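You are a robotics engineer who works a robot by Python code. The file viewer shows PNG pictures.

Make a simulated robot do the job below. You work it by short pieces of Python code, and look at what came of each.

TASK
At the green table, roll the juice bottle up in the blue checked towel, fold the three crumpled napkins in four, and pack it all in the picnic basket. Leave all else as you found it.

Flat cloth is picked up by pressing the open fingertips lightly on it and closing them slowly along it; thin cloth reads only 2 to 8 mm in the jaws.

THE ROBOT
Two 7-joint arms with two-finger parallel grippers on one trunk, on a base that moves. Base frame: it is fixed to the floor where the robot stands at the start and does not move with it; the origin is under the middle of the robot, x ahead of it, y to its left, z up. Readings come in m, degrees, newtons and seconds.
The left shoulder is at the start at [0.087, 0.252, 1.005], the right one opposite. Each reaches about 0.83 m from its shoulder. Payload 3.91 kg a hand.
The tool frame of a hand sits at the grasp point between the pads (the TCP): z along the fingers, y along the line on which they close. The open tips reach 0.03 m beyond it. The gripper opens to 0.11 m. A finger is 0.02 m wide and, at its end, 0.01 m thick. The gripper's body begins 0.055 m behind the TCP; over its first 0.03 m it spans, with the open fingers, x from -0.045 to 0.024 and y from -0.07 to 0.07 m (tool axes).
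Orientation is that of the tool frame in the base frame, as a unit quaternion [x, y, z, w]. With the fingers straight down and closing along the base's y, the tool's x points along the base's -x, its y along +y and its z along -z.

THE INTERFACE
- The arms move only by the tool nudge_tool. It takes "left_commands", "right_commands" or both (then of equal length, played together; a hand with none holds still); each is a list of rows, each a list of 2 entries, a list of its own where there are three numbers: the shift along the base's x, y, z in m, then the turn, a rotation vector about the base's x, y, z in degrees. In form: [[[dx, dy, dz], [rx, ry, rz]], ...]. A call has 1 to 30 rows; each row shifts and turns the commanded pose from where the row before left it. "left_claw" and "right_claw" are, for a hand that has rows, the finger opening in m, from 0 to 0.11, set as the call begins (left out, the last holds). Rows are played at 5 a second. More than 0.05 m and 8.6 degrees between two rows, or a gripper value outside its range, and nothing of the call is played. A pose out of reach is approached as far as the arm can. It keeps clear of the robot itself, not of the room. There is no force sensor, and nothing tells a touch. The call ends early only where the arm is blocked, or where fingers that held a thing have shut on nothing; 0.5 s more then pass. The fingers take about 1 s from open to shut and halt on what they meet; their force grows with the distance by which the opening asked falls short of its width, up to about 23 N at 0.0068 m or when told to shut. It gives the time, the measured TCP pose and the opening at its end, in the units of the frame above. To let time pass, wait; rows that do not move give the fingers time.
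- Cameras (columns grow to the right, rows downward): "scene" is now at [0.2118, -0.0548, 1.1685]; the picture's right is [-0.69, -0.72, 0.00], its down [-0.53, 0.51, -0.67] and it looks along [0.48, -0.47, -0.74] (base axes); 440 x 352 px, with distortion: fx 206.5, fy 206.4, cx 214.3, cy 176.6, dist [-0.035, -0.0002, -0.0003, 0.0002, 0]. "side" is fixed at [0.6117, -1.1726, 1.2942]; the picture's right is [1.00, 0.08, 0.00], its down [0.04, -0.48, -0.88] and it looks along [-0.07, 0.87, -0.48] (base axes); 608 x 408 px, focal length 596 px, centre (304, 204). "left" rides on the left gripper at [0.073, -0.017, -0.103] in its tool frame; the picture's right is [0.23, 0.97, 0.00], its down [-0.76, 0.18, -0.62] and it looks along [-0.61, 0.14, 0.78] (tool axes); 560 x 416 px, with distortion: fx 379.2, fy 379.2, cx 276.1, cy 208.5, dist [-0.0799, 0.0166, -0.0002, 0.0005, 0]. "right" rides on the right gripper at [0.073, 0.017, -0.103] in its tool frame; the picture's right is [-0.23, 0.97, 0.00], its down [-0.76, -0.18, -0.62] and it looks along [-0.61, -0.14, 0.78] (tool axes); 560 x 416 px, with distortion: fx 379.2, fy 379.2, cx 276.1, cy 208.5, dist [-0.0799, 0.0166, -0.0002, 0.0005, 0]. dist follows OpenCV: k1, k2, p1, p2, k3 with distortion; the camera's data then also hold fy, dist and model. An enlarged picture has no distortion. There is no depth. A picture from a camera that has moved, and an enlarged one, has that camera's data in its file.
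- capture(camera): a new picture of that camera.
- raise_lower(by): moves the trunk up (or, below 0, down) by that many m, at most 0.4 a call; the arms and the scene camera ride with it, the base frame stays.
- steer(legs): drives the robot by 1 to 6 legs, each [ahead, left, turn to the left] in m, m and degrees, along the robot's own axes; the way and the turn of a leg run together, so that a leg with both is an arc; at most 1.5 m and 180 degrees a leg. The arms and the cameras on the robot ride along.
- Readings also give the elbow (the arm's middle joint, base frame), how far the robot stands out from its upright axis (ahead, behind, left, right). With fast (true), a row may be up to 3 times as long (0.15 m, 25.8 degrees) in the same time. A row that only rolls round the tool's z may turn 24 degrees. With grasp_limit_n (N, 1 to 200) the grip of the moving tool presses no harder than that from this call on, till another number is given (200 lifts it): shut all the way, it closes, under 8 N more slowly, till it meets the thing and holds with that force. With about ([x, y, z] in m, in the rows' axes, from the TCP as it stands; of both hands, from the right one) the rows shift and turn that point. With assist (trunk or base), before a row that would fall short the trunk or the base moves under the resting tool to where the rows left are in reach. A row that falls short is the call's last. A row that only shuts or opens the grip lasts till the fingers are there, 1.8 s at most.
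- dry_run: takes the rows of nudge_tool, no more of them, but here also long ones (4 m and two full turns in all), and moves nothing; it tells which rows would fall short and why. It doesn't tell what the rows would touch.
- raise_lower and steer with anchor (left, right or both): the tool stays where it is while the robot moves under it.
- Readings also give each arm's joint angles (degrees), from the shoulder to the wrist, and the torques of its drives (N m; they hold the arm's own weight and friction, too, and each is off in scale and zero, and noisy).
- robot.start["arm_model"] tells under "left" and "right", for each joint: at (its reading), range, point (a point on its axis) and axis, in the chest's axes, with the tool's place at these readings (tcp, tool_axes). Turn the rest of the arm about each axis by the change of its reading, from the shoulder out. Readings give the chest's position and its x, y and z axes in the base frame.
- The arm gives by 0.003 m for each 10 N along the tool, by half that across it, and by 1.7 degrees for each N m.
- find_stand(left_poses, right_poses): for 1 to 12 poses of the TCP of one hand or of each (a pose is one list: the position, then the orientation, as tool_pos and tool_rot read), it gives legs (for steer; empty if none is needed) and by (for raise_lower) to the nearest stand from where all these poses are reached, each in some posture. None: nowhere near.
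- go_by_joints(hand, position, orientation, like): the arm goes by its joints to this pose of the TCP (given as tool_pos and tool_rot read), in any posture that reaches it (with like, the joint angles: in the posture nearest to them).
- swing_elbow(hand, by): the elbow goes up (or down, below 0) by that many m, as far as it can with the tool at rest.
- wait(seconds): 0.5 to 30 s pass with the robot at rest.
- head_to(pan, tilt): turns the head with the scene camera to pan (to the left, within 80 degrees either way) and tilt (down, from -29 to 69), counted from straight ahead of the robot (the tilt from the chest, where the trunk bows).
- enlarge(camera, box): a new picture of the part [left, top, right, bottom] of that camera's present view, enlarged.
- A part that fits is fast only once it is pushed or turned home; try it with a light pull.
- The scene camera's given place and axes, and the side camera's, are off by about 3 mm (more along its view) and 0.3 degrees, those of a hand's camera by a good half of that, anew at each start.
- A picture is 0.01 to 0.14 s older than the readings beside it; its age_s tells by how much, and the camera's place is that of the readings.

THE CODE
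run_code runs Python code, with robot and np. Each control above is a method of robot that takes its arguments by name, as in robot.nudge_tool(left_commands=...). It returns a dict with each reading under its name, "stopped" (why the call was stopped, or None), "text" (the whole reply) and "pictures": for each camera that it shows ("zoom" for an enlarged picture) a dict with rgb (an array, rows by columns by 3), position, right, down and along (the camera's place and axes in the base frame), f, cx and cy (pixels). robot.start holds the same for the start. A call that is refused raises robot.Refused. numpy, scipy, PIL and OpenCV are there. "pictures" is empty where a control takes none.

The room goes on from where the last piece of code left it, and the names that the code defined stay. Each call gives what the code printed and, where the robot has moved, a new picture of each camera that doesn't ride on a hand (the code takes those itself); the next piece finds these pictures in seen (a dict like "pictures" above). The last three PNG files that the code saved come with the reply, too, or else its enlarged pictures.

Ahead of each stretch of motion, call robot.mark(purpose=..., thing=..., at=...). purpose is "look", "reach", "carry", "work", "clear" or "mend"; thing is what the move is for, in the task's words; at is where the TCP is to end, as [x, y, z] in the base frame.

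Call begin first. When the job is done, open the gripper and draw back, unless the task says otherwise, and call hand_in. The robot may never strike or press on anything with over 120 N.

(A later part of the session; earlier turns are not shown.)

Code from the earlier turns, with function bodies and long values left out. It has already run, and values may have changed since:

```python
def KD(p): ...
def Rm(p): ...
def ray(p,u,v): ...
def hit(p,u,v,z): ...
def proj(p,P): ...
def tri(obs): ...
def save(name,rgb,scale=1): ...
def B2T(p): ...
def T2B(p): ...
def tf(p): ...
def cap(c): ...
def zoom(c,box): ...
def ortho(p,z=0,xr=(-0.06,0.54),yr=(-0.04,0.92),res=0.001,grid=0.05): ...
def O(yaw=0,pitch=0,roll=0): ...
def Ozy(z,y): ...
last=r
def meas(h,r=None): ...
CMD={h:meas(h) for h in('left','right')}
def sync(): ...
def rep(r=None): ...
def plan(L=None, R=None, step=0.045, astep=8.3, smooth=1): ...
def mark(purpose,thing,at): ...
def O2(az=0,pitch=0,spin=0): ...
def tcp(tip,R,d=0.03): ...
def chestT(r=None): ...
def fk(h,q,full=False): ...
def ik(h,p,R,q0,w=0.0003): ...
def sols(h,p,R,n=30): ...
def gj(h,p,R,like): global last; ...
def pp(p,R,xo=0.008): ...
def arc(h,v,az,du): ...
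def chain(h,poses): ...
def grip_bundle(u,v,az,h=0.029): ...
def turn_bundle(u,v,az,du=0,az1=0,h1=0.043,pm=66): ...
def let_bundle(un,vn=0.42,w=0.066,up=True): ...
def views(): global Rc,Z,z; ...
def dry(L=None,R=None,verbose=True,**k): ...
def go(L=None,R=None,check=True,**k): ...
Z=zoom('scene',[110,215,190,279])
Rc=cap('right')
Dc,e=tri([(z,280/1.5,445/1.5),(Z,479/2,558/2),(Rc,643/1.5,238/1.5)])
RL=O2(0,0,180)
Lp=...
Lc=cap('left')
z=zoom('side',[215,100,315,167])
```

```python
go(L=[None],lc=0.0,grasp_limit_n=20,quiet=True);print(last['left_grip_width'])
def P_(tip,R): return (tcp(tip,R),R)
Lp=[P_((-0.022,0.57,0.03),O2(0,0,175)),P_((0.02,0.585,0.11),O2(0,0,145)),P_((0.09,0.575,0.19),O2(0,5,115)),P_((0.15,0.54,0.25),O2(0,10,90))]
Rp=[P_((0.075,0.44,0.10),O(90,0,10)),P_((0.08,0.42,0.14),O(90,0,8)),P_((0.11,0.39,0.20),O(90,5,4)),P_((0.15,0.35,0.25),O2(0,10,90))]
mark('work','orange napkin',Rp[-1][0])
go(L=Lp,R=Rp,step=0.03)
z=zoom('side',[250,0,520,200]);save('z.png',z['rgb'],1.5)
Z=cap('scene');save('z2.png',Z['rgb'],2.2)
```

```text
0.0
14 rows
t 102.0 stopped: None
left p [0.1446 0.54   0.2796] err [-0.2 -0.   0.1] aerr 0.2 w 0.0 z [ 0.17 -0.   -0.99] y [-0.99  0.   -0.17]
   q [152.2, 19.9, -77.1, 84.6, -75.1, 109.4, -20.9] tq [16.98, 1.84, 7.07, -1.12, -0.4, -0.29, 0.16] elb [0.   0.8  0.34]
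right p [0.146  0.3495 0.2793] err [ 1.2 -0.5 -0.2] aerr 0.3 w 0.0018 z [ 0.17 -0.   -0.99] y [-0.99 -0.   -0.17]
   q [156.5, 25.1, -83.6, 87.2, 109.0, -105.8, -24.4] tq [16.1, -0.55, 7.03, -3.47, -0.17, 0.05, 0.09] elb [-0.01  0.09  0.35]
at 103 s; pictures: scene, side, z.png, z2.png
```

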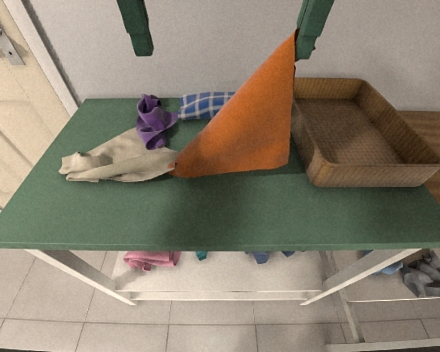

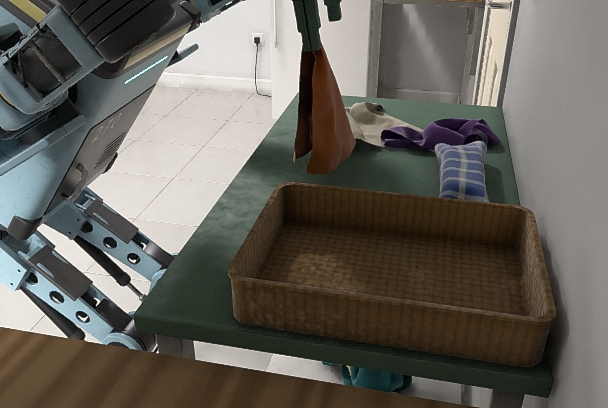

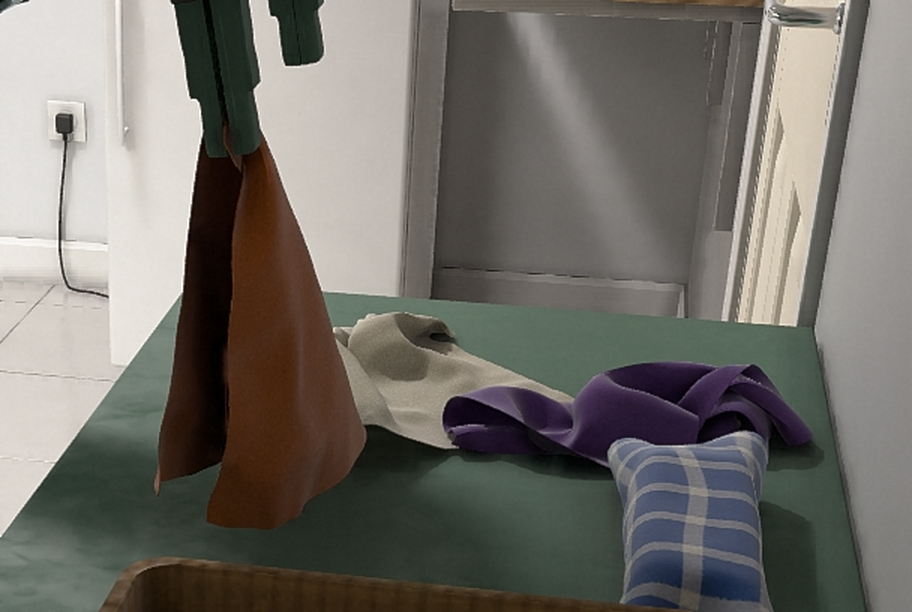

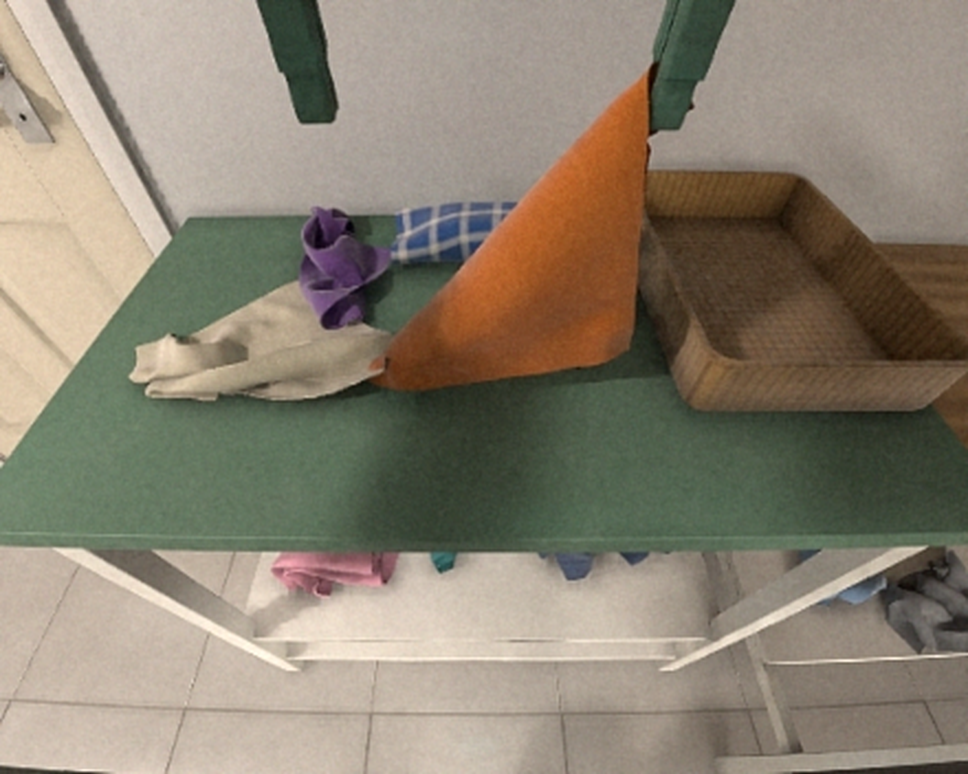

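```python
Z=zoom('scene',[140,135,210,191]);save('z2.png',Z['rgb'],2.2)
Z3=zoom('scene',[50,80,310,200]);save('z3.png',Z3['rgb'],2.4)
Lc=cap('left');save('l.png',Lc['rgb'],1.7)
```

```text
at 104 s; pictures: z2.png, z3.png, l.png
```

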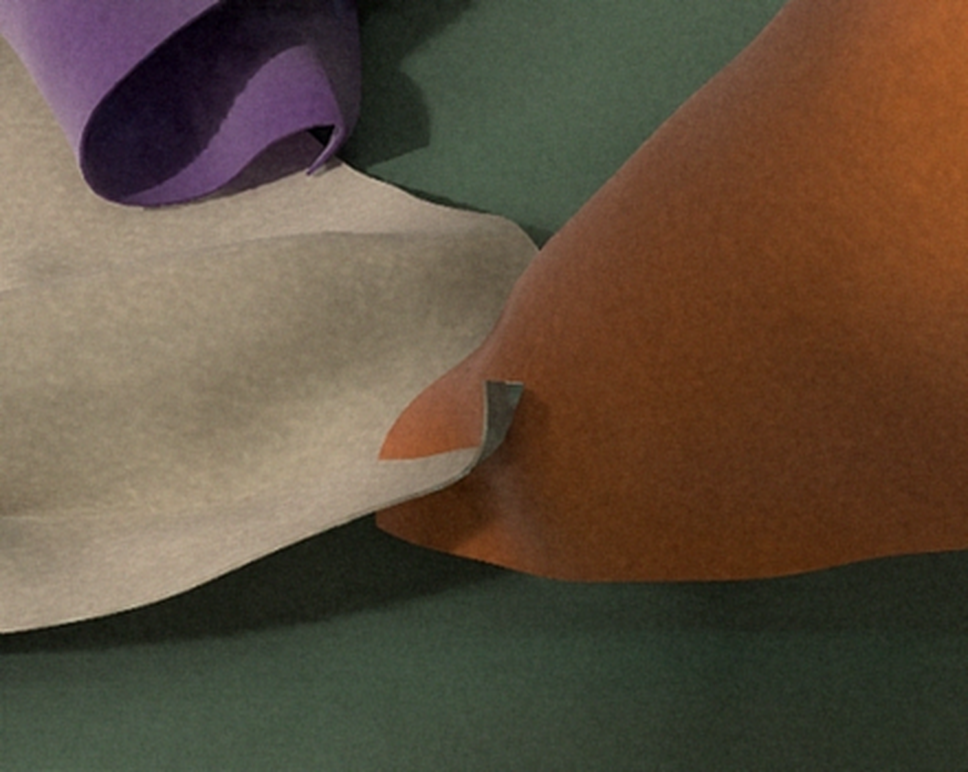

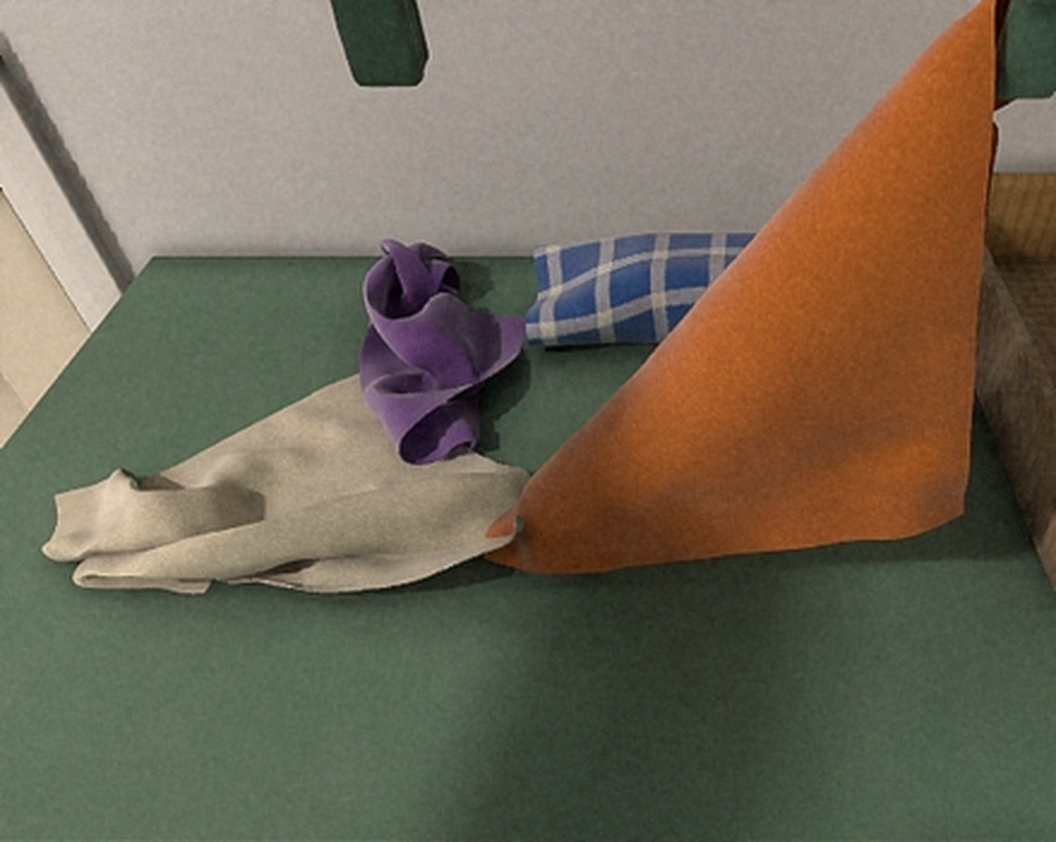

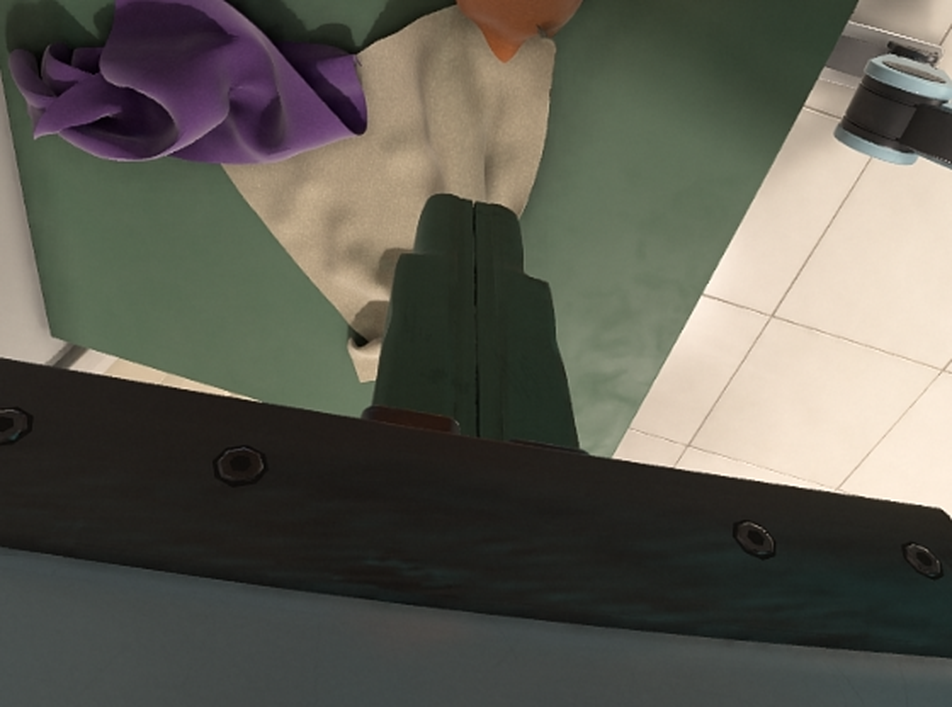

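```python
sn,e=tri([(Lc,503/1.7,62/1.7),(Z,380/2.2,458/2.2)]);print(sn,e)
RL=O2(0,0,90)
pin=np.array([sn[0]+0.012,sn[1]+0.04,0.0005])
mark('mend','beige napkin',tcp(pin,RL))
go(L=[P_(pin+[0,-0.01,0.12],O2(0,4,90)),P_(pin+[0,0,0.02],RL),P_(pin,RL)],step=[0.045,0.04,0.01])
Z=zoom('scene',[100,110,240,222]);save('z2.png',Z['rgb'],2.2)
z=zoom('side',[270,60,450,180]);save('z.png',z['rgb'],1.5)
```

```text
[0.1687 0.5581 0.0085] [0.0054 0.0054]
9 rows
t 106.4 stopped: None
left p [0.1802 0.5974 0.0311] err [-0.5 -0.7  0.6] aerr 0.2 w 0.0 z [ 0. -0. -1.] y [-1.  0. -0.]
   q [129.3, 31.3, -89.0, 94.9, -86.6, 92.7, -26.4] tq [16.42, 1.62, 7.17, 0.71, -0.4, -0.29, 0.14] elb [0.02 0.86 0.2 ]
right p [0.1458 0.3496 0.2791] err [ 1.  -0.4 -0.4] aerr 0.3 w 0.0018 z [ 0.17 -0.   -0.99] y [-0.99 -0.   -0.17]
   q [156.6, 25.1, -83.6, 87.1, 109.0, -105.9, -24.4] tq [15.67, -0.1, 6.82, -3.59, -0.14, 0.03, 0.05] elb [-0.01  0.09  0.35]
at 107 s; pictures: scene, side, z2.png, z.png
```

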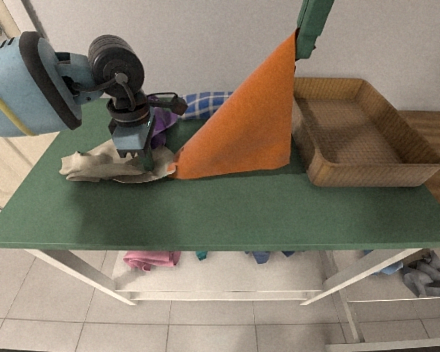

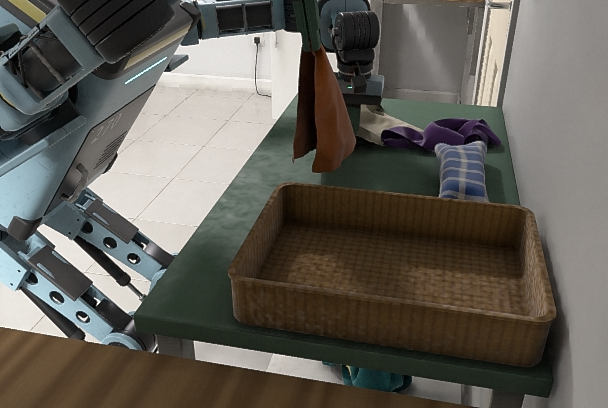

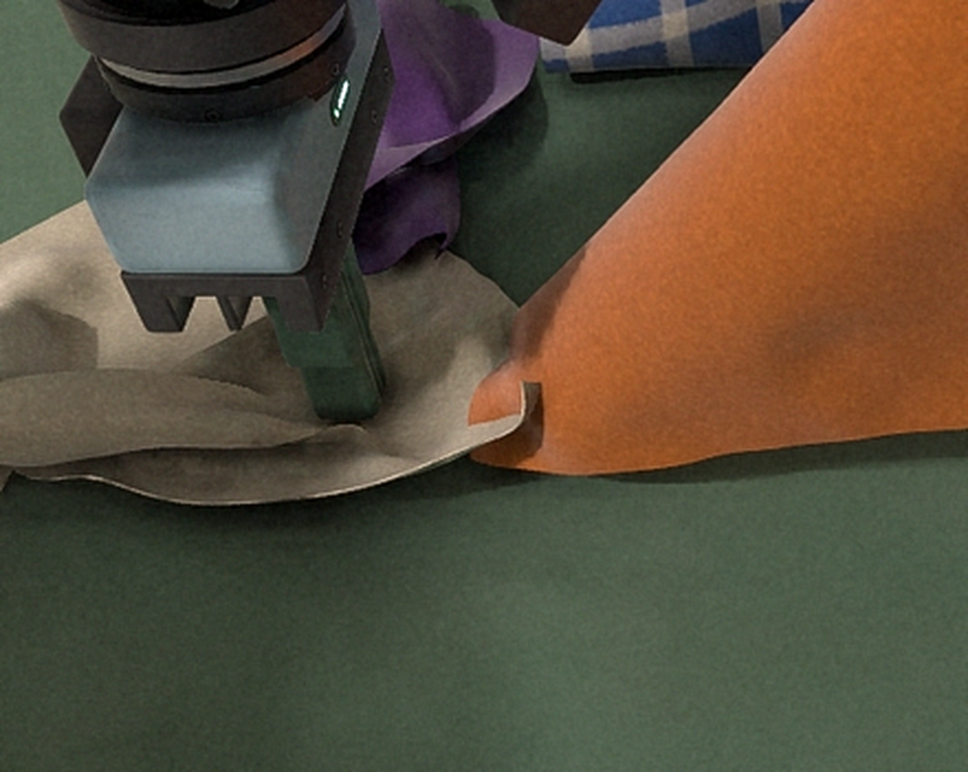

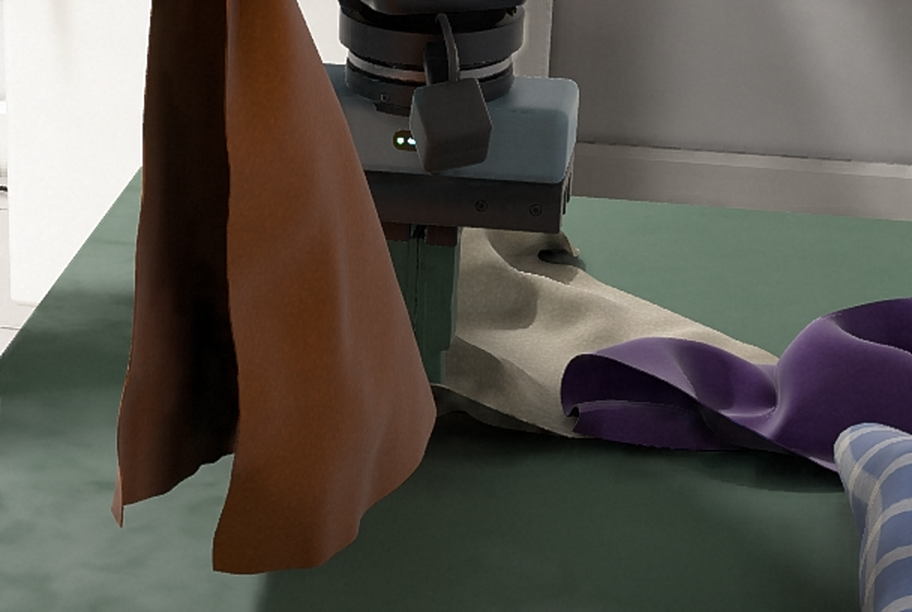

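```python
go(L=[(CMD['left'][0]+[0,0,-0.004],None)],quiet=True)
p=CMD['right'][0]
mark('mend','orange napkin',p+[0,-0.035,0.03])
go(R=[(p+[0,-0.035,0.03],None)],step=0.008)
Z=zoom('scene',[120,110,260,222]);save('z2.png',Z['rgb'],2.2)
```

```text
6 rows
t 109.3 stopped: None
left p [0.18   0.5972 0.0311] err [-0.6 -0.9  4.6] aerr 0.4 w 0.0 z [ 0.01 -0.   -1.  ] y [-1.    0.   -0.01]
   q [129.2, 31.4, -88.9, 95.0, -86.7, 92.5, -26.4] tq [14.35, 0.47, 4.76, 0.63, -0.34, -0.27, 0.07] elb [0.02 0.86 0.2 ]
right p [0.1454 0.314  0.3084] err [ 0.6 -1.  -1.1] aerr 0.2 w 0.0018 z [ 0.17 -0.   -0.99] y [-0.99 -0.   -0.17]
   q [158.4, 28.1, -81.9, 84.5, 109.5, -110.1, -28.8] tq [17.18, -0.37, 7.5, -3.66, -0.16, -0.31, 0.11] elb [-0.03  0.08  0.36]
at 110 s; pictures: scene, side, z2.png
```

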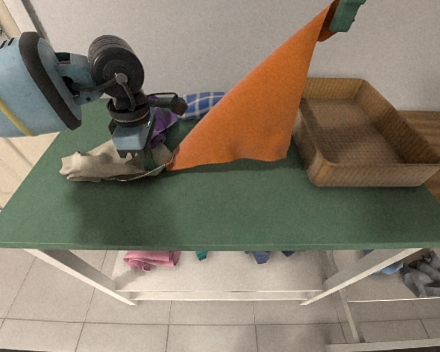

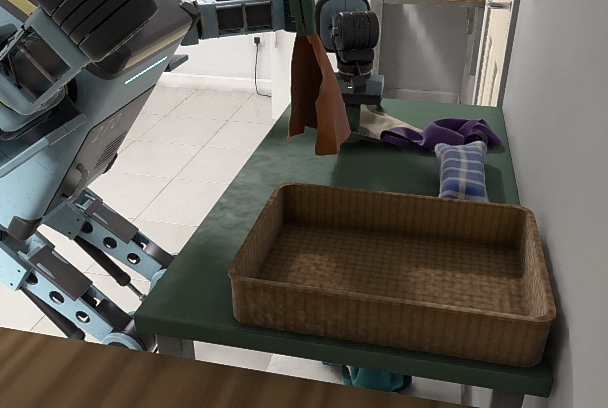

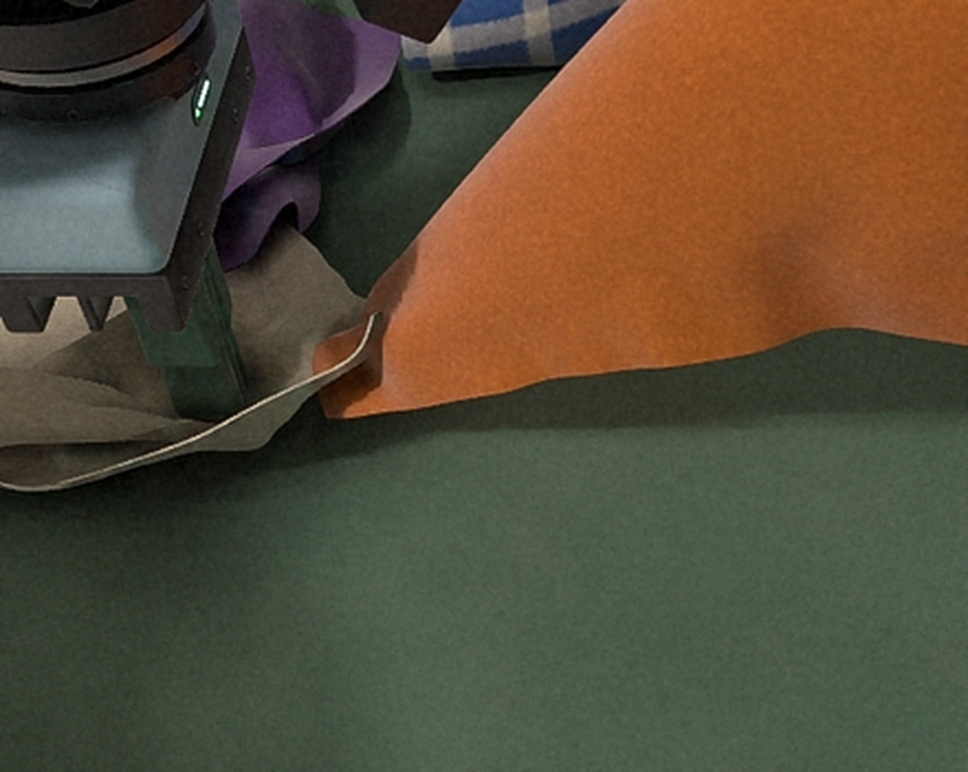

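```python
p,R=CMD['right'];tip=p+0.03*R.as_matrix()[:,2]
go(R=[P_(tip+[0,-0.042,0.012],O(90,10,20))],step=0.008)
Z=zoom('scene',[120,110,260,222]);save('z2.png',Z['rgb'],2.2)
Rc=cap('right');save('r.png',Rc['rgb'],1.5)
```

```text
7 rows
t 112.0 stopped: None
left p [0.1804 0.5949 0.0321] err [-0.2 -3.1  5.6] aerr 0.9 w 0.0 z [ 0.01 -0.01 -1.  ] y [-1.    0.   -0.01]
   q [129.1, 31.4, -88.7, 95.1, -86.6, 92.0, -26.4] tq [12.49, 2.62, 2.79, 0.2, -0.81, 0.86, 0.12] elb [0.02 0.86 0.21]
right p [0.1456 0.2636 0.3168] err [ 0.8  0.7 -3. ] aerr 0.5 w 0.0018 z [ 0.17  0.33 -0.93] y [-0.99  0.05 -0.16]
   q [153.6, 42.1, -75.3, 88.5, 116.0, -100.7, -31.6] tq [17.32, 0.09, 8.33, -4.42, -0.25, -0.22, 0.03] elb [-0.05  0.01  0.32]
at 113 s; pictures: scene, side, z2.png, r.png
```

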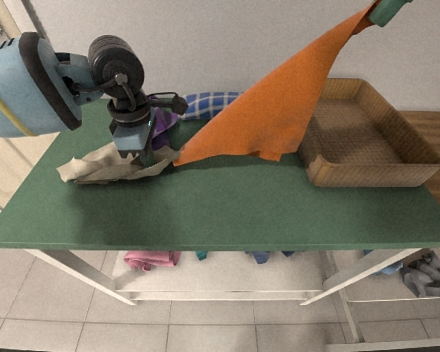

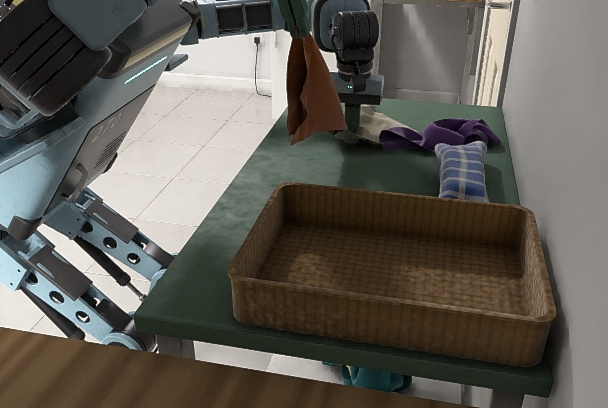

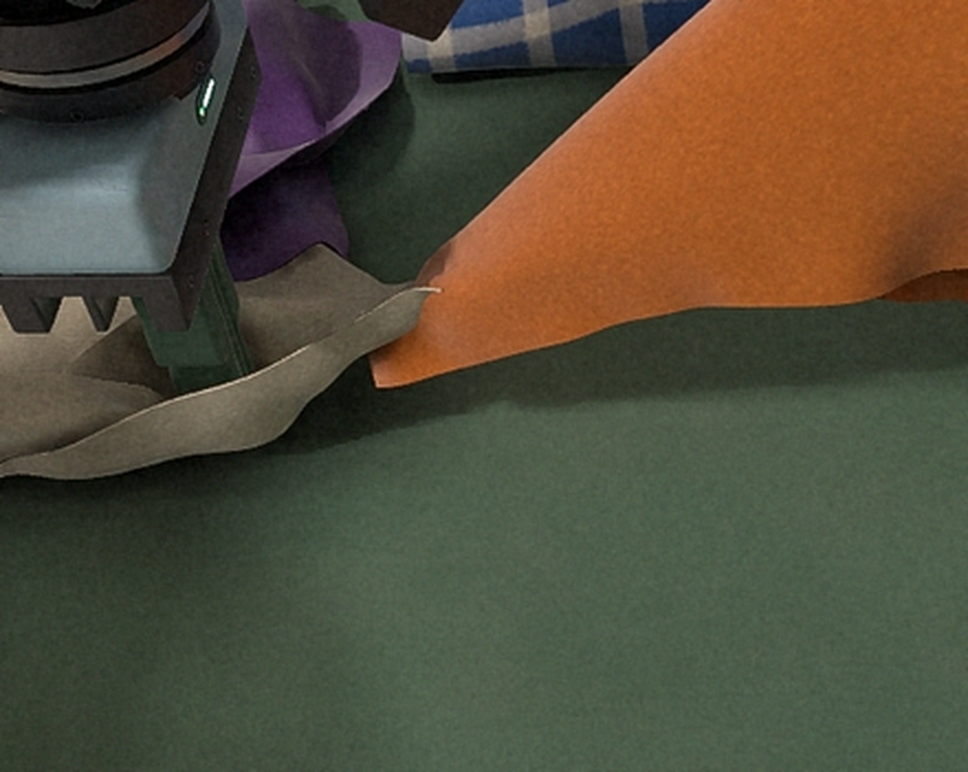

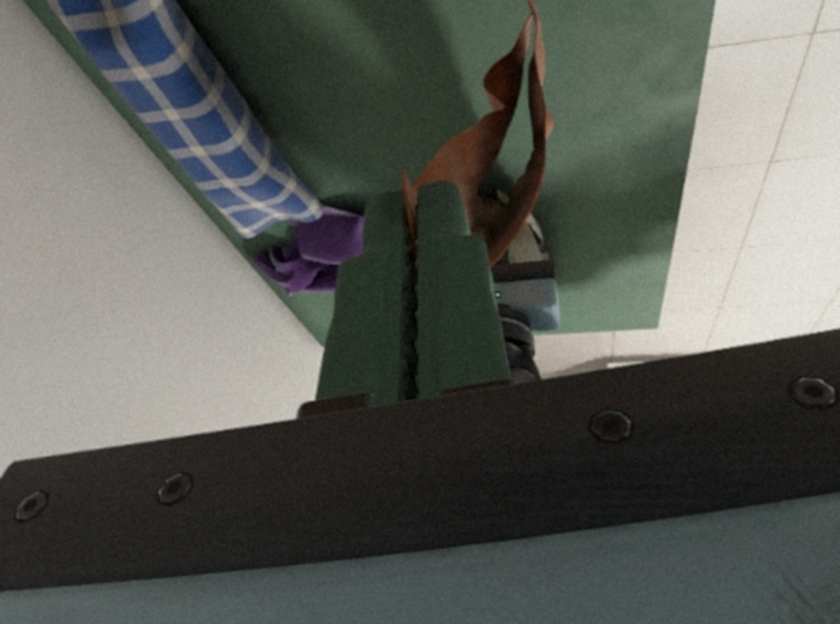

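```python
Z=zoom('scene',[158,138,198,170]);save('z2.png',Z['rgb'],2.2)
z=zoom('side',[325,110,385,150]);save('z.png',z['rgb'],1.5)
Lc=cap('left');save('l.png',Lc['rgb'],1.7)
```

```text
at 114 s; pictures: z2.png, z.png, l.png
```

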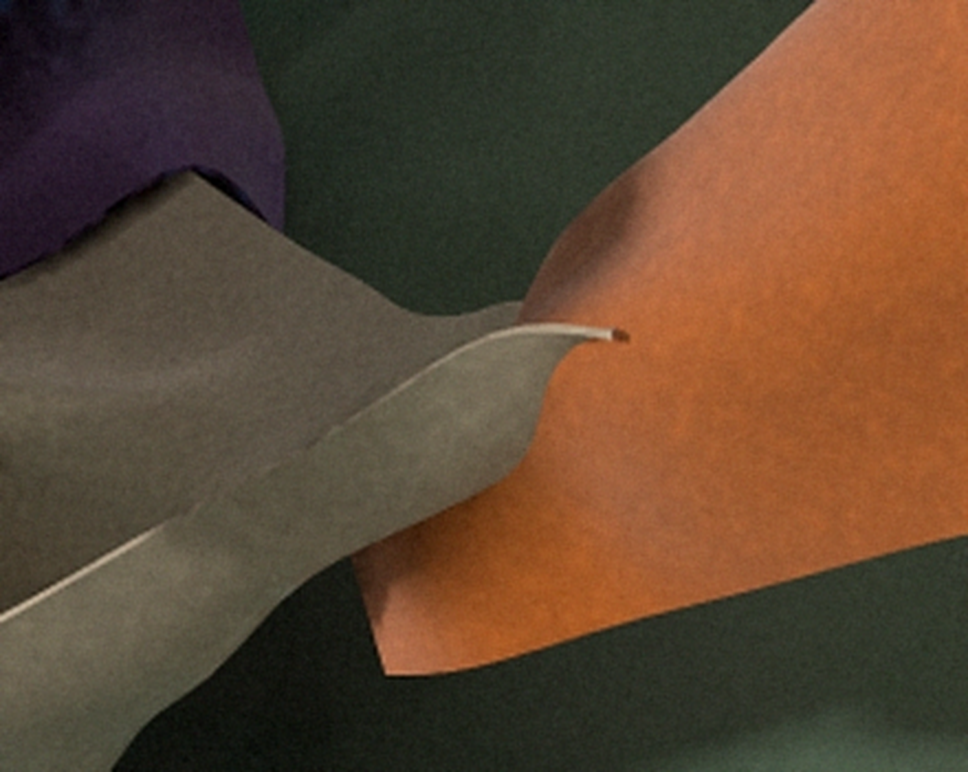

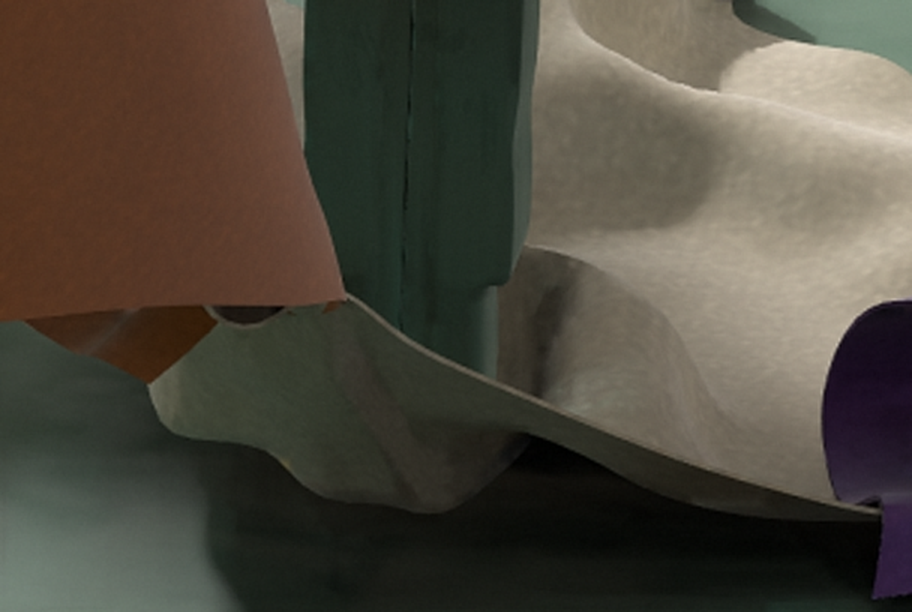

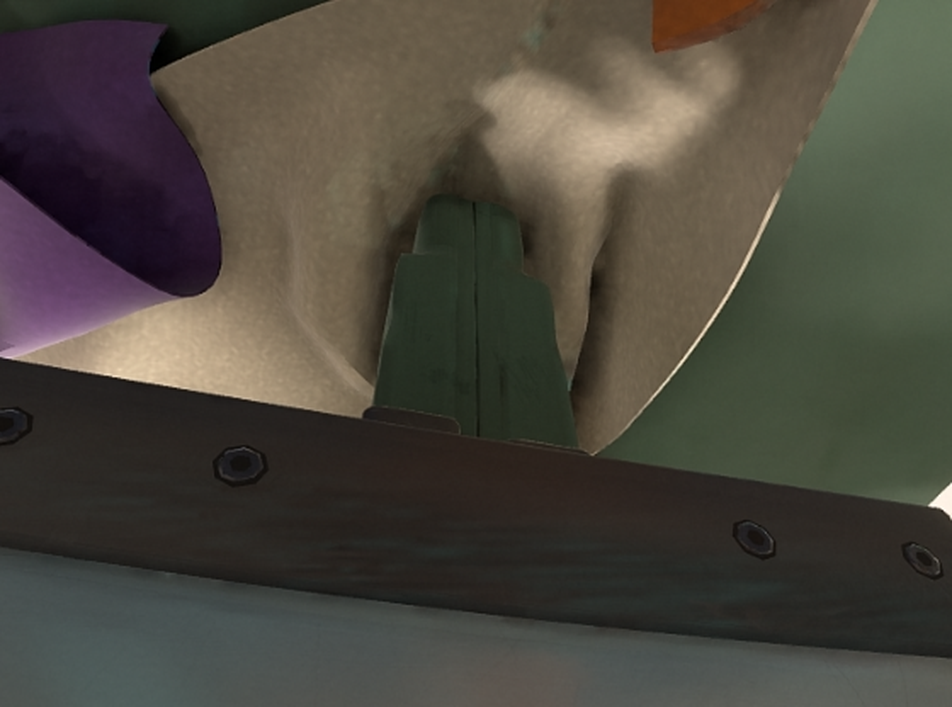

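```python
go(L=[(CMD['left'][0]+[0,0,-0.004],None)],quiet=True)
p,R=CMD['right']
go(R=[(p+[0,-0.03,0.004],None)],step=0.006)
Z=zoom('scene',[140,120,220,184]);save('z2.png',Z['rgb'],2.2)
Lc=cap('left');save('l.png',Lc['rgb'],1.5)
```

```text
6 rows
t 116.0 stopped: None
left p [0.1805 0.5936 0.0321] err [-0.1 -4.4  9.6] aerr 1.5 w 0.0 z [ 0.01 -0.02 -1.  ] y [-1.    0.   -0.01]
   q [128.9, 31.4, -88.5, 95.2, -86.8, 91.6, -26.4] tq [9.97, 4.53, 0.02, 0.31, -1.01, 1.31, 0.09] elb [0.02 0.86 0.2 ]
right p [0.146  0.235  0.3197] err [ 1.2  2.1 -4.1] aerr 0.6 w 0.0018 z [ 0.17  0.34 -0.93] y [-0.99  0.05 -0.16]
   q [153.2, 44.8, -74.4, 87.3, 115.9, -103.0, -34.8] tq [17.94, 1.48, 9.2, -5.0, -0.68, -0.54, 0.05] elb [-0.06 -0.01  0.31]
at 117 s; pictures: scene, side, z2.png, l.png
```

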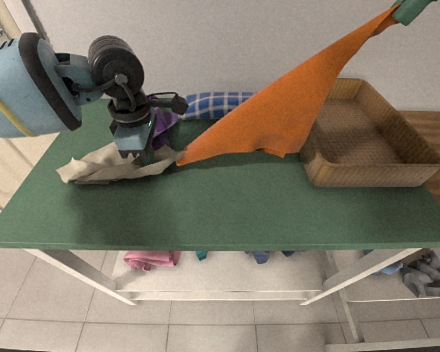

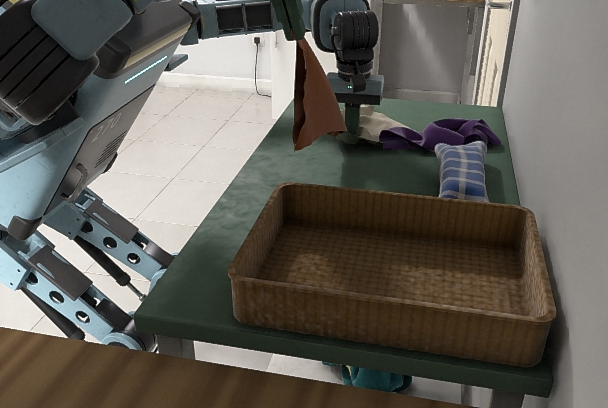

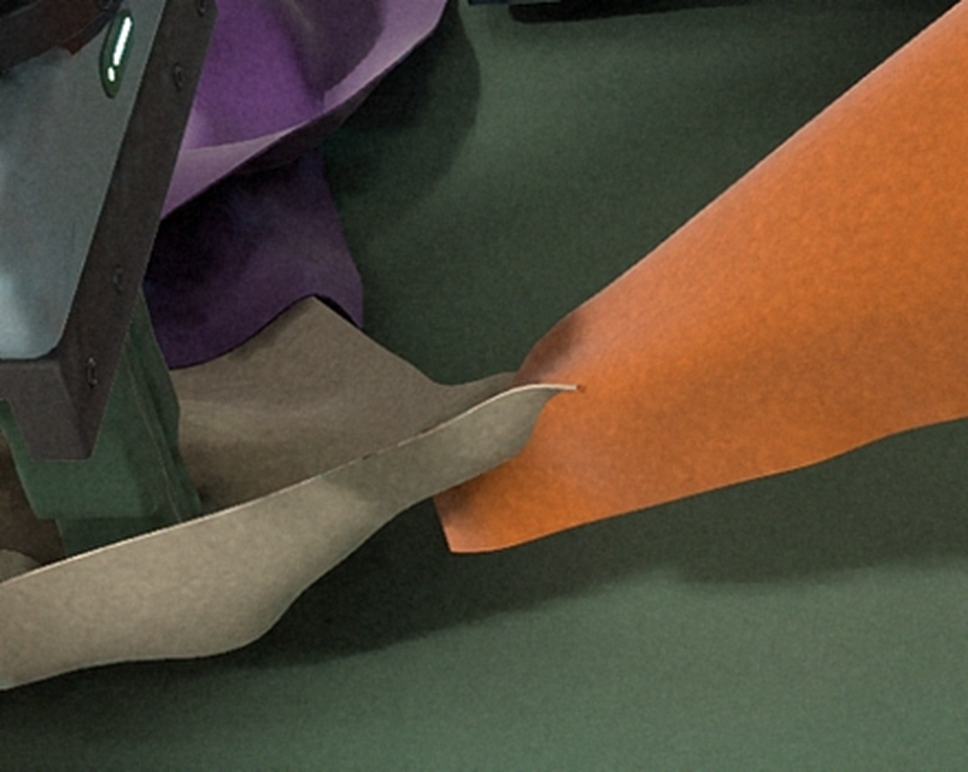

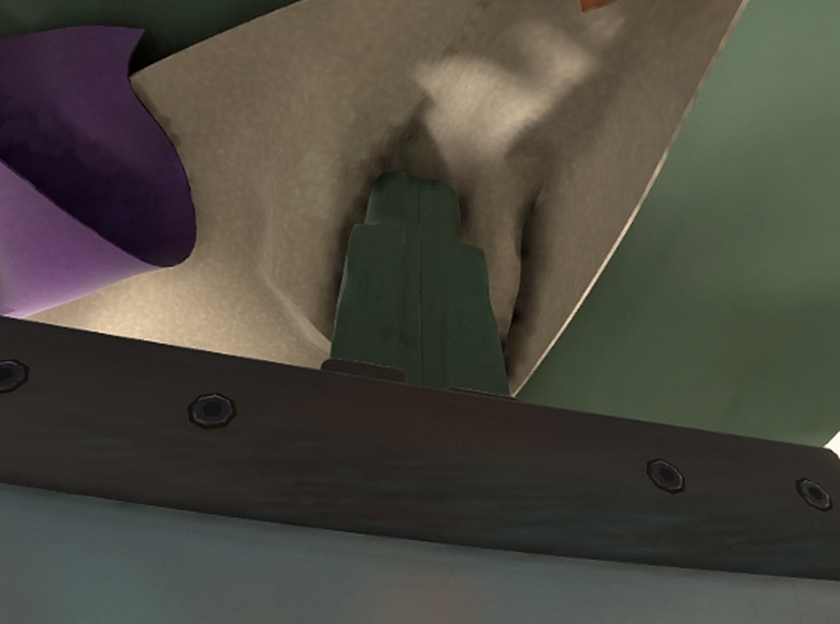

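```python
go(L=[(CMD['left'][0]+[0,0,-0.004],None)],quiet=True)
p,R=CMD['right']
go(R=[(p+[0,-0.052,-0.012],None)],step=0.008,rc=0.0,grasp_limit_n=200)
Z=zoom('scene',[140,120,220,184]);save('z2.png',Z['rgb'],2.2)
Rc=cap('right');save('r.png',Rc['rgb'],1.5)
```

```text
7 rows
t 120.1 stopped: None
left p [0.1803 0.5916 0.0315] err [-0.4 -6.5 13. ] aerr 1.8 w 0.0 z [ 0.01 -0.03 -1.  ] y [-1.    0.01 -0.01]
   q [128.7, 31.4, -88.4, 95.3, -86.8, 91.3, -26.4] tq [8.29, 4.72, -2.77, -0.83, -1.22, 2.17, -0.02] elb [0.02 0.86 0.2 ]
right p [0.1458 0.1828 0.308 ] err [ 1.   1.9 -3.8] aerr 0.5 w 0.0018 z [ 0.17  0.34 -0.93] y [-0.99  0.05 -0.16]
   q [152.1, 51.0, -74.6, 87.4, 115.6, -104.6, -40.8] tq [18.39, 1.07, 9.04, -4.97, -1.07, -0.8, 0.06] elb [-0.08 -0.03  0.3 ]
at 121 s; pictures: scene, side, z2.png, r.png
```

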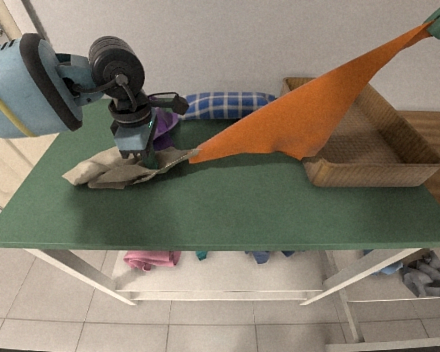

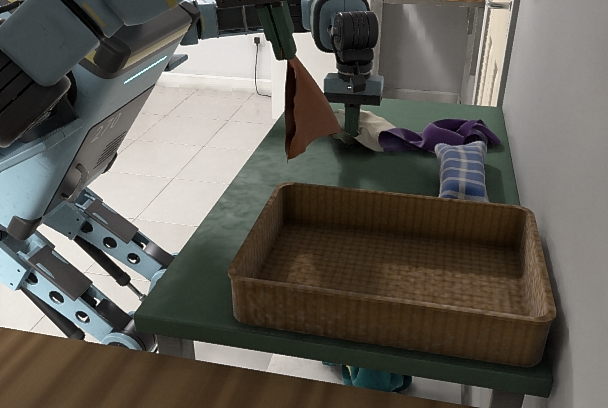

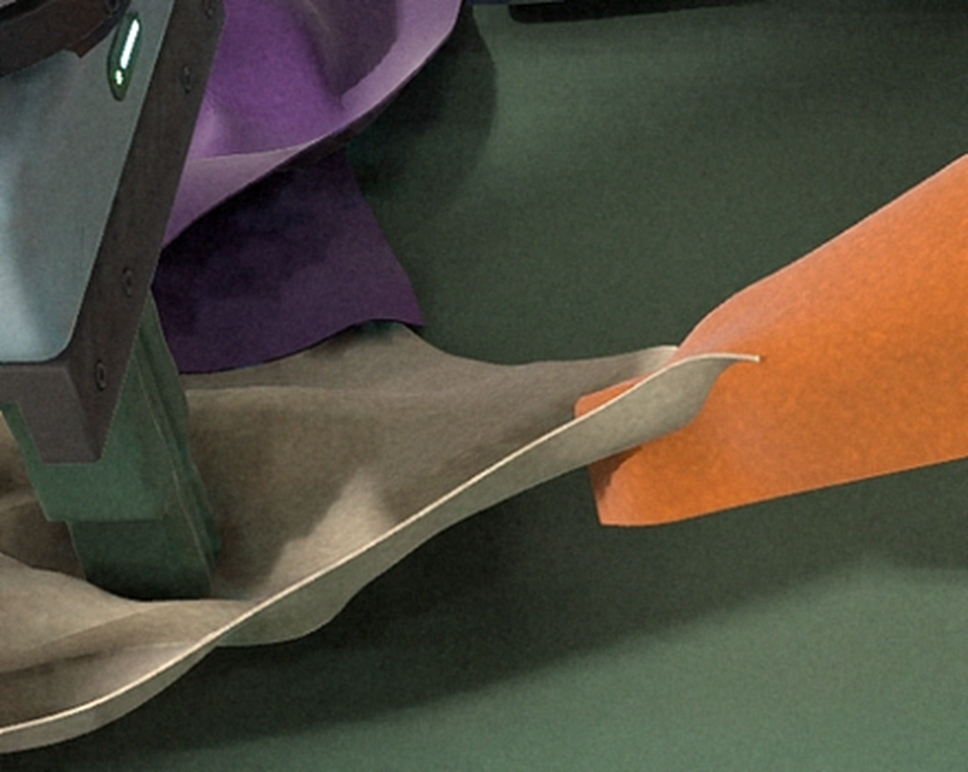

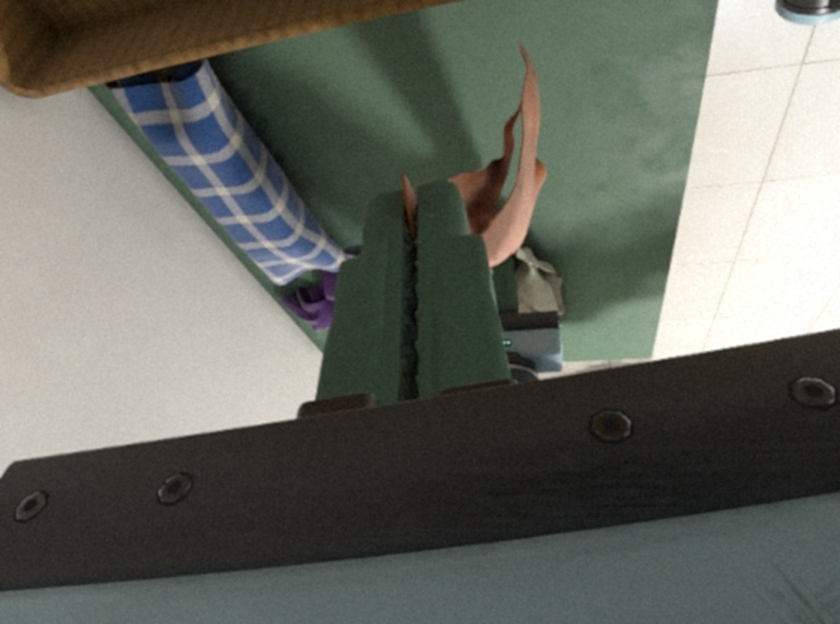

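```python
R2=O(90,10,25)
mark('mend','orange napkin',tcp((0.155,0.31,0.20),R2))
go(R=[P_((0.155,0.31,0.20),R2)],L=[(CMD['left'][0]+[0,0,0.010],None)],step=0.02,quiet=True)
RL=O2(0,0,90)
mark('mend','beige napkin',tcp((0.18,0.59,0.0),RL))
go(L=[P_((0.18,0.598,0.045),RL)],lc=0.055,step=0.015)
Z=zoom('scene',[100,110,240,222]);save('z2.png',Z['rgb'],2.2)
Lc=cap('left');save('l.png',Lc['rgb'],1.5)
z=zoom('side',[290,80,420,167]);save('z.png',z['rgb'],1.5)
```

```text
4 rows
t 124.1 stopped: None
left p [0.1793 0.5976 0.0751] err [-0.7 -0.4  0.1] aerr 0.4 w 0.0547 z [ 0.   -0.01 -1.  ] y [-1.  0. -0.]
   q [132.4, 31.0, -86.2, 94.0, -83.5, 96.6, -26.6] tq [18.98, 1.57, 7.96, 0.74, -0.19, -0.14, 0.07] elb [0.02 0.86 0.22]
right p [0.1506 0.296  0.227 ] err [ 0.9 -1.5  0.2] aerr 0.3 w 0.0018 z [ 0.18  0.41 -0.89] y [-0.98  0.07 -0.16]
   q [144.1, 46.4, -77.6, 101.6, 111.9, -85.5, -26.9] tq [14.88, -1.83, 7.89, -2.8, 0.07, 0.38, 0.08] elb [-0.05 -0.01  0.27]
at 124 s; pictures: scene, side, z2.png, l.png, z.png
```

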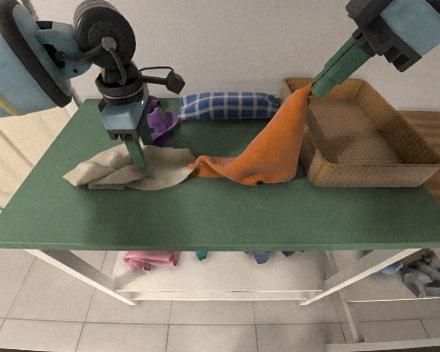

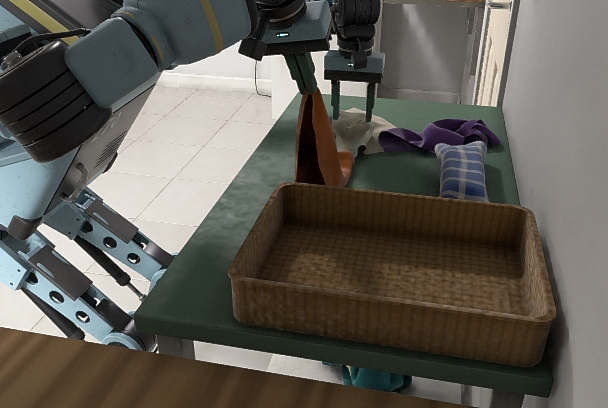

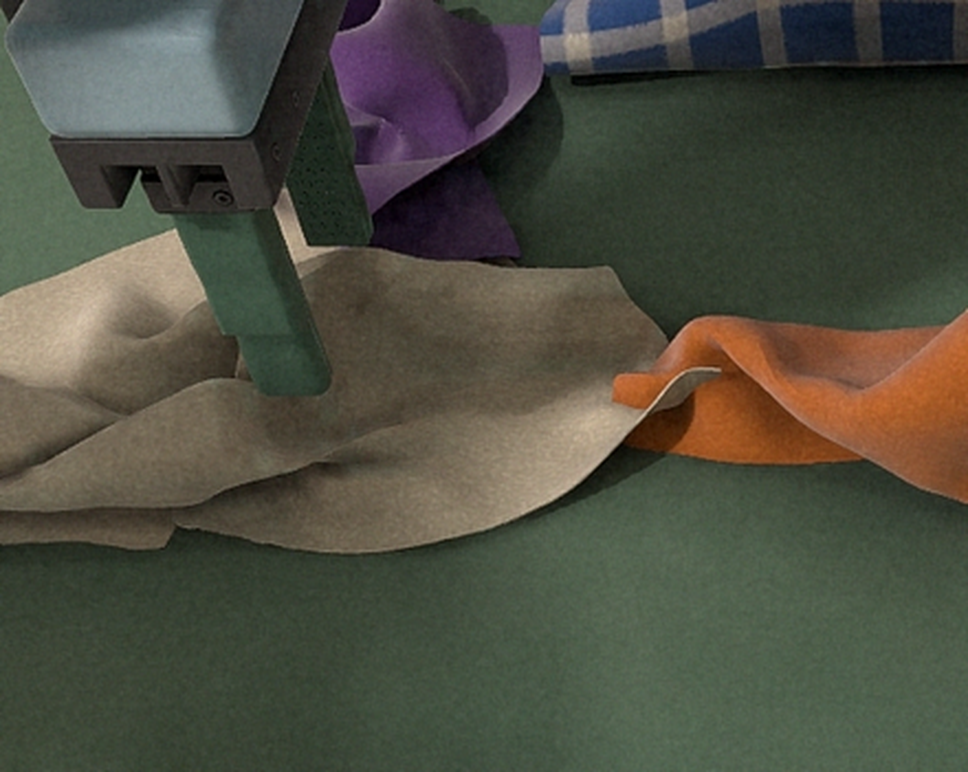

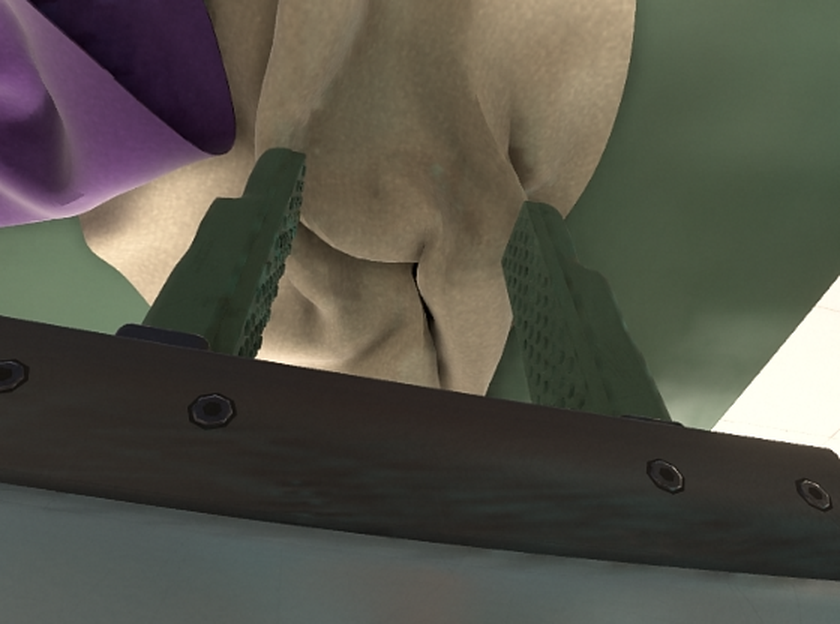

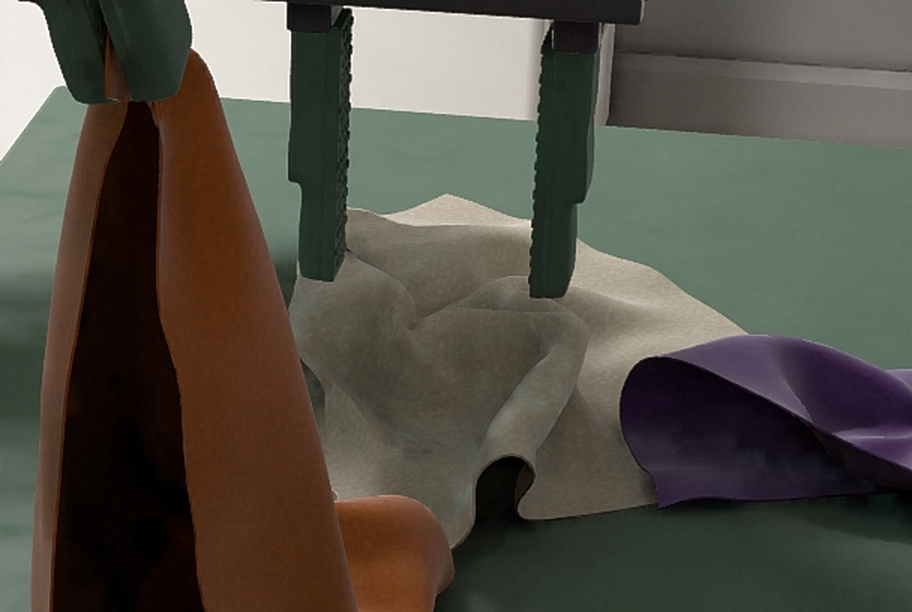

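```python
print(hit(Z,615/2.2,390/2.2,0.008))
go(L=[P_((0.172,0.565,0.035),RL),P_((0.17,0.556,0.012),RL),P_((0.17,0.556,0.0),RL)],lc=0.07,step=0.012,quiet=True)
go(L=[None],lc=0.0,grasp_limit_n=200)
Z=zoom('scene',[100,110,240,222]);save('z2.png',Z['rgb'],2.2)
Lc=cap('left');save('l.png',Lc['rgb'],1.5)
```

```text
[0.1755 0.5175 0.008 ]
1 rows
t 131.1 stopped: None
left p [0.1685 0.5549 0.032 ] err [-1.5 -1.1  2. ] aerr 0.1 w 0.0023 z [ 0. -0. -1.] y [-1. -0. -0.]
   q [129.4, 25.9, -89.0, 94.6, -86.3, 92.4, -21.2] tq [16.53, 0.43, 6.28, 0.41, -0.28, -0.2, 0.07] elb [0.03 0.83 0.21]
right p [0.1503 0.296  0.227 ] err [ 0.6 -1.5  0.2] aerr 0.3 w 0.0018 z [ 0.18  0.41 -0.89] y [-0.98  0.07 -0.16]
   q [144.2, 46.4, -77.6, 101.6, 112.0, -85.6, -26.9] tq [15.06, -1.88, 8.02, -2.82, 0.09, 0.4, 0.02] elb [-0.05 -0.01  0.27]
at 131 s; pictures: scene, side, z2.png, l.png
```

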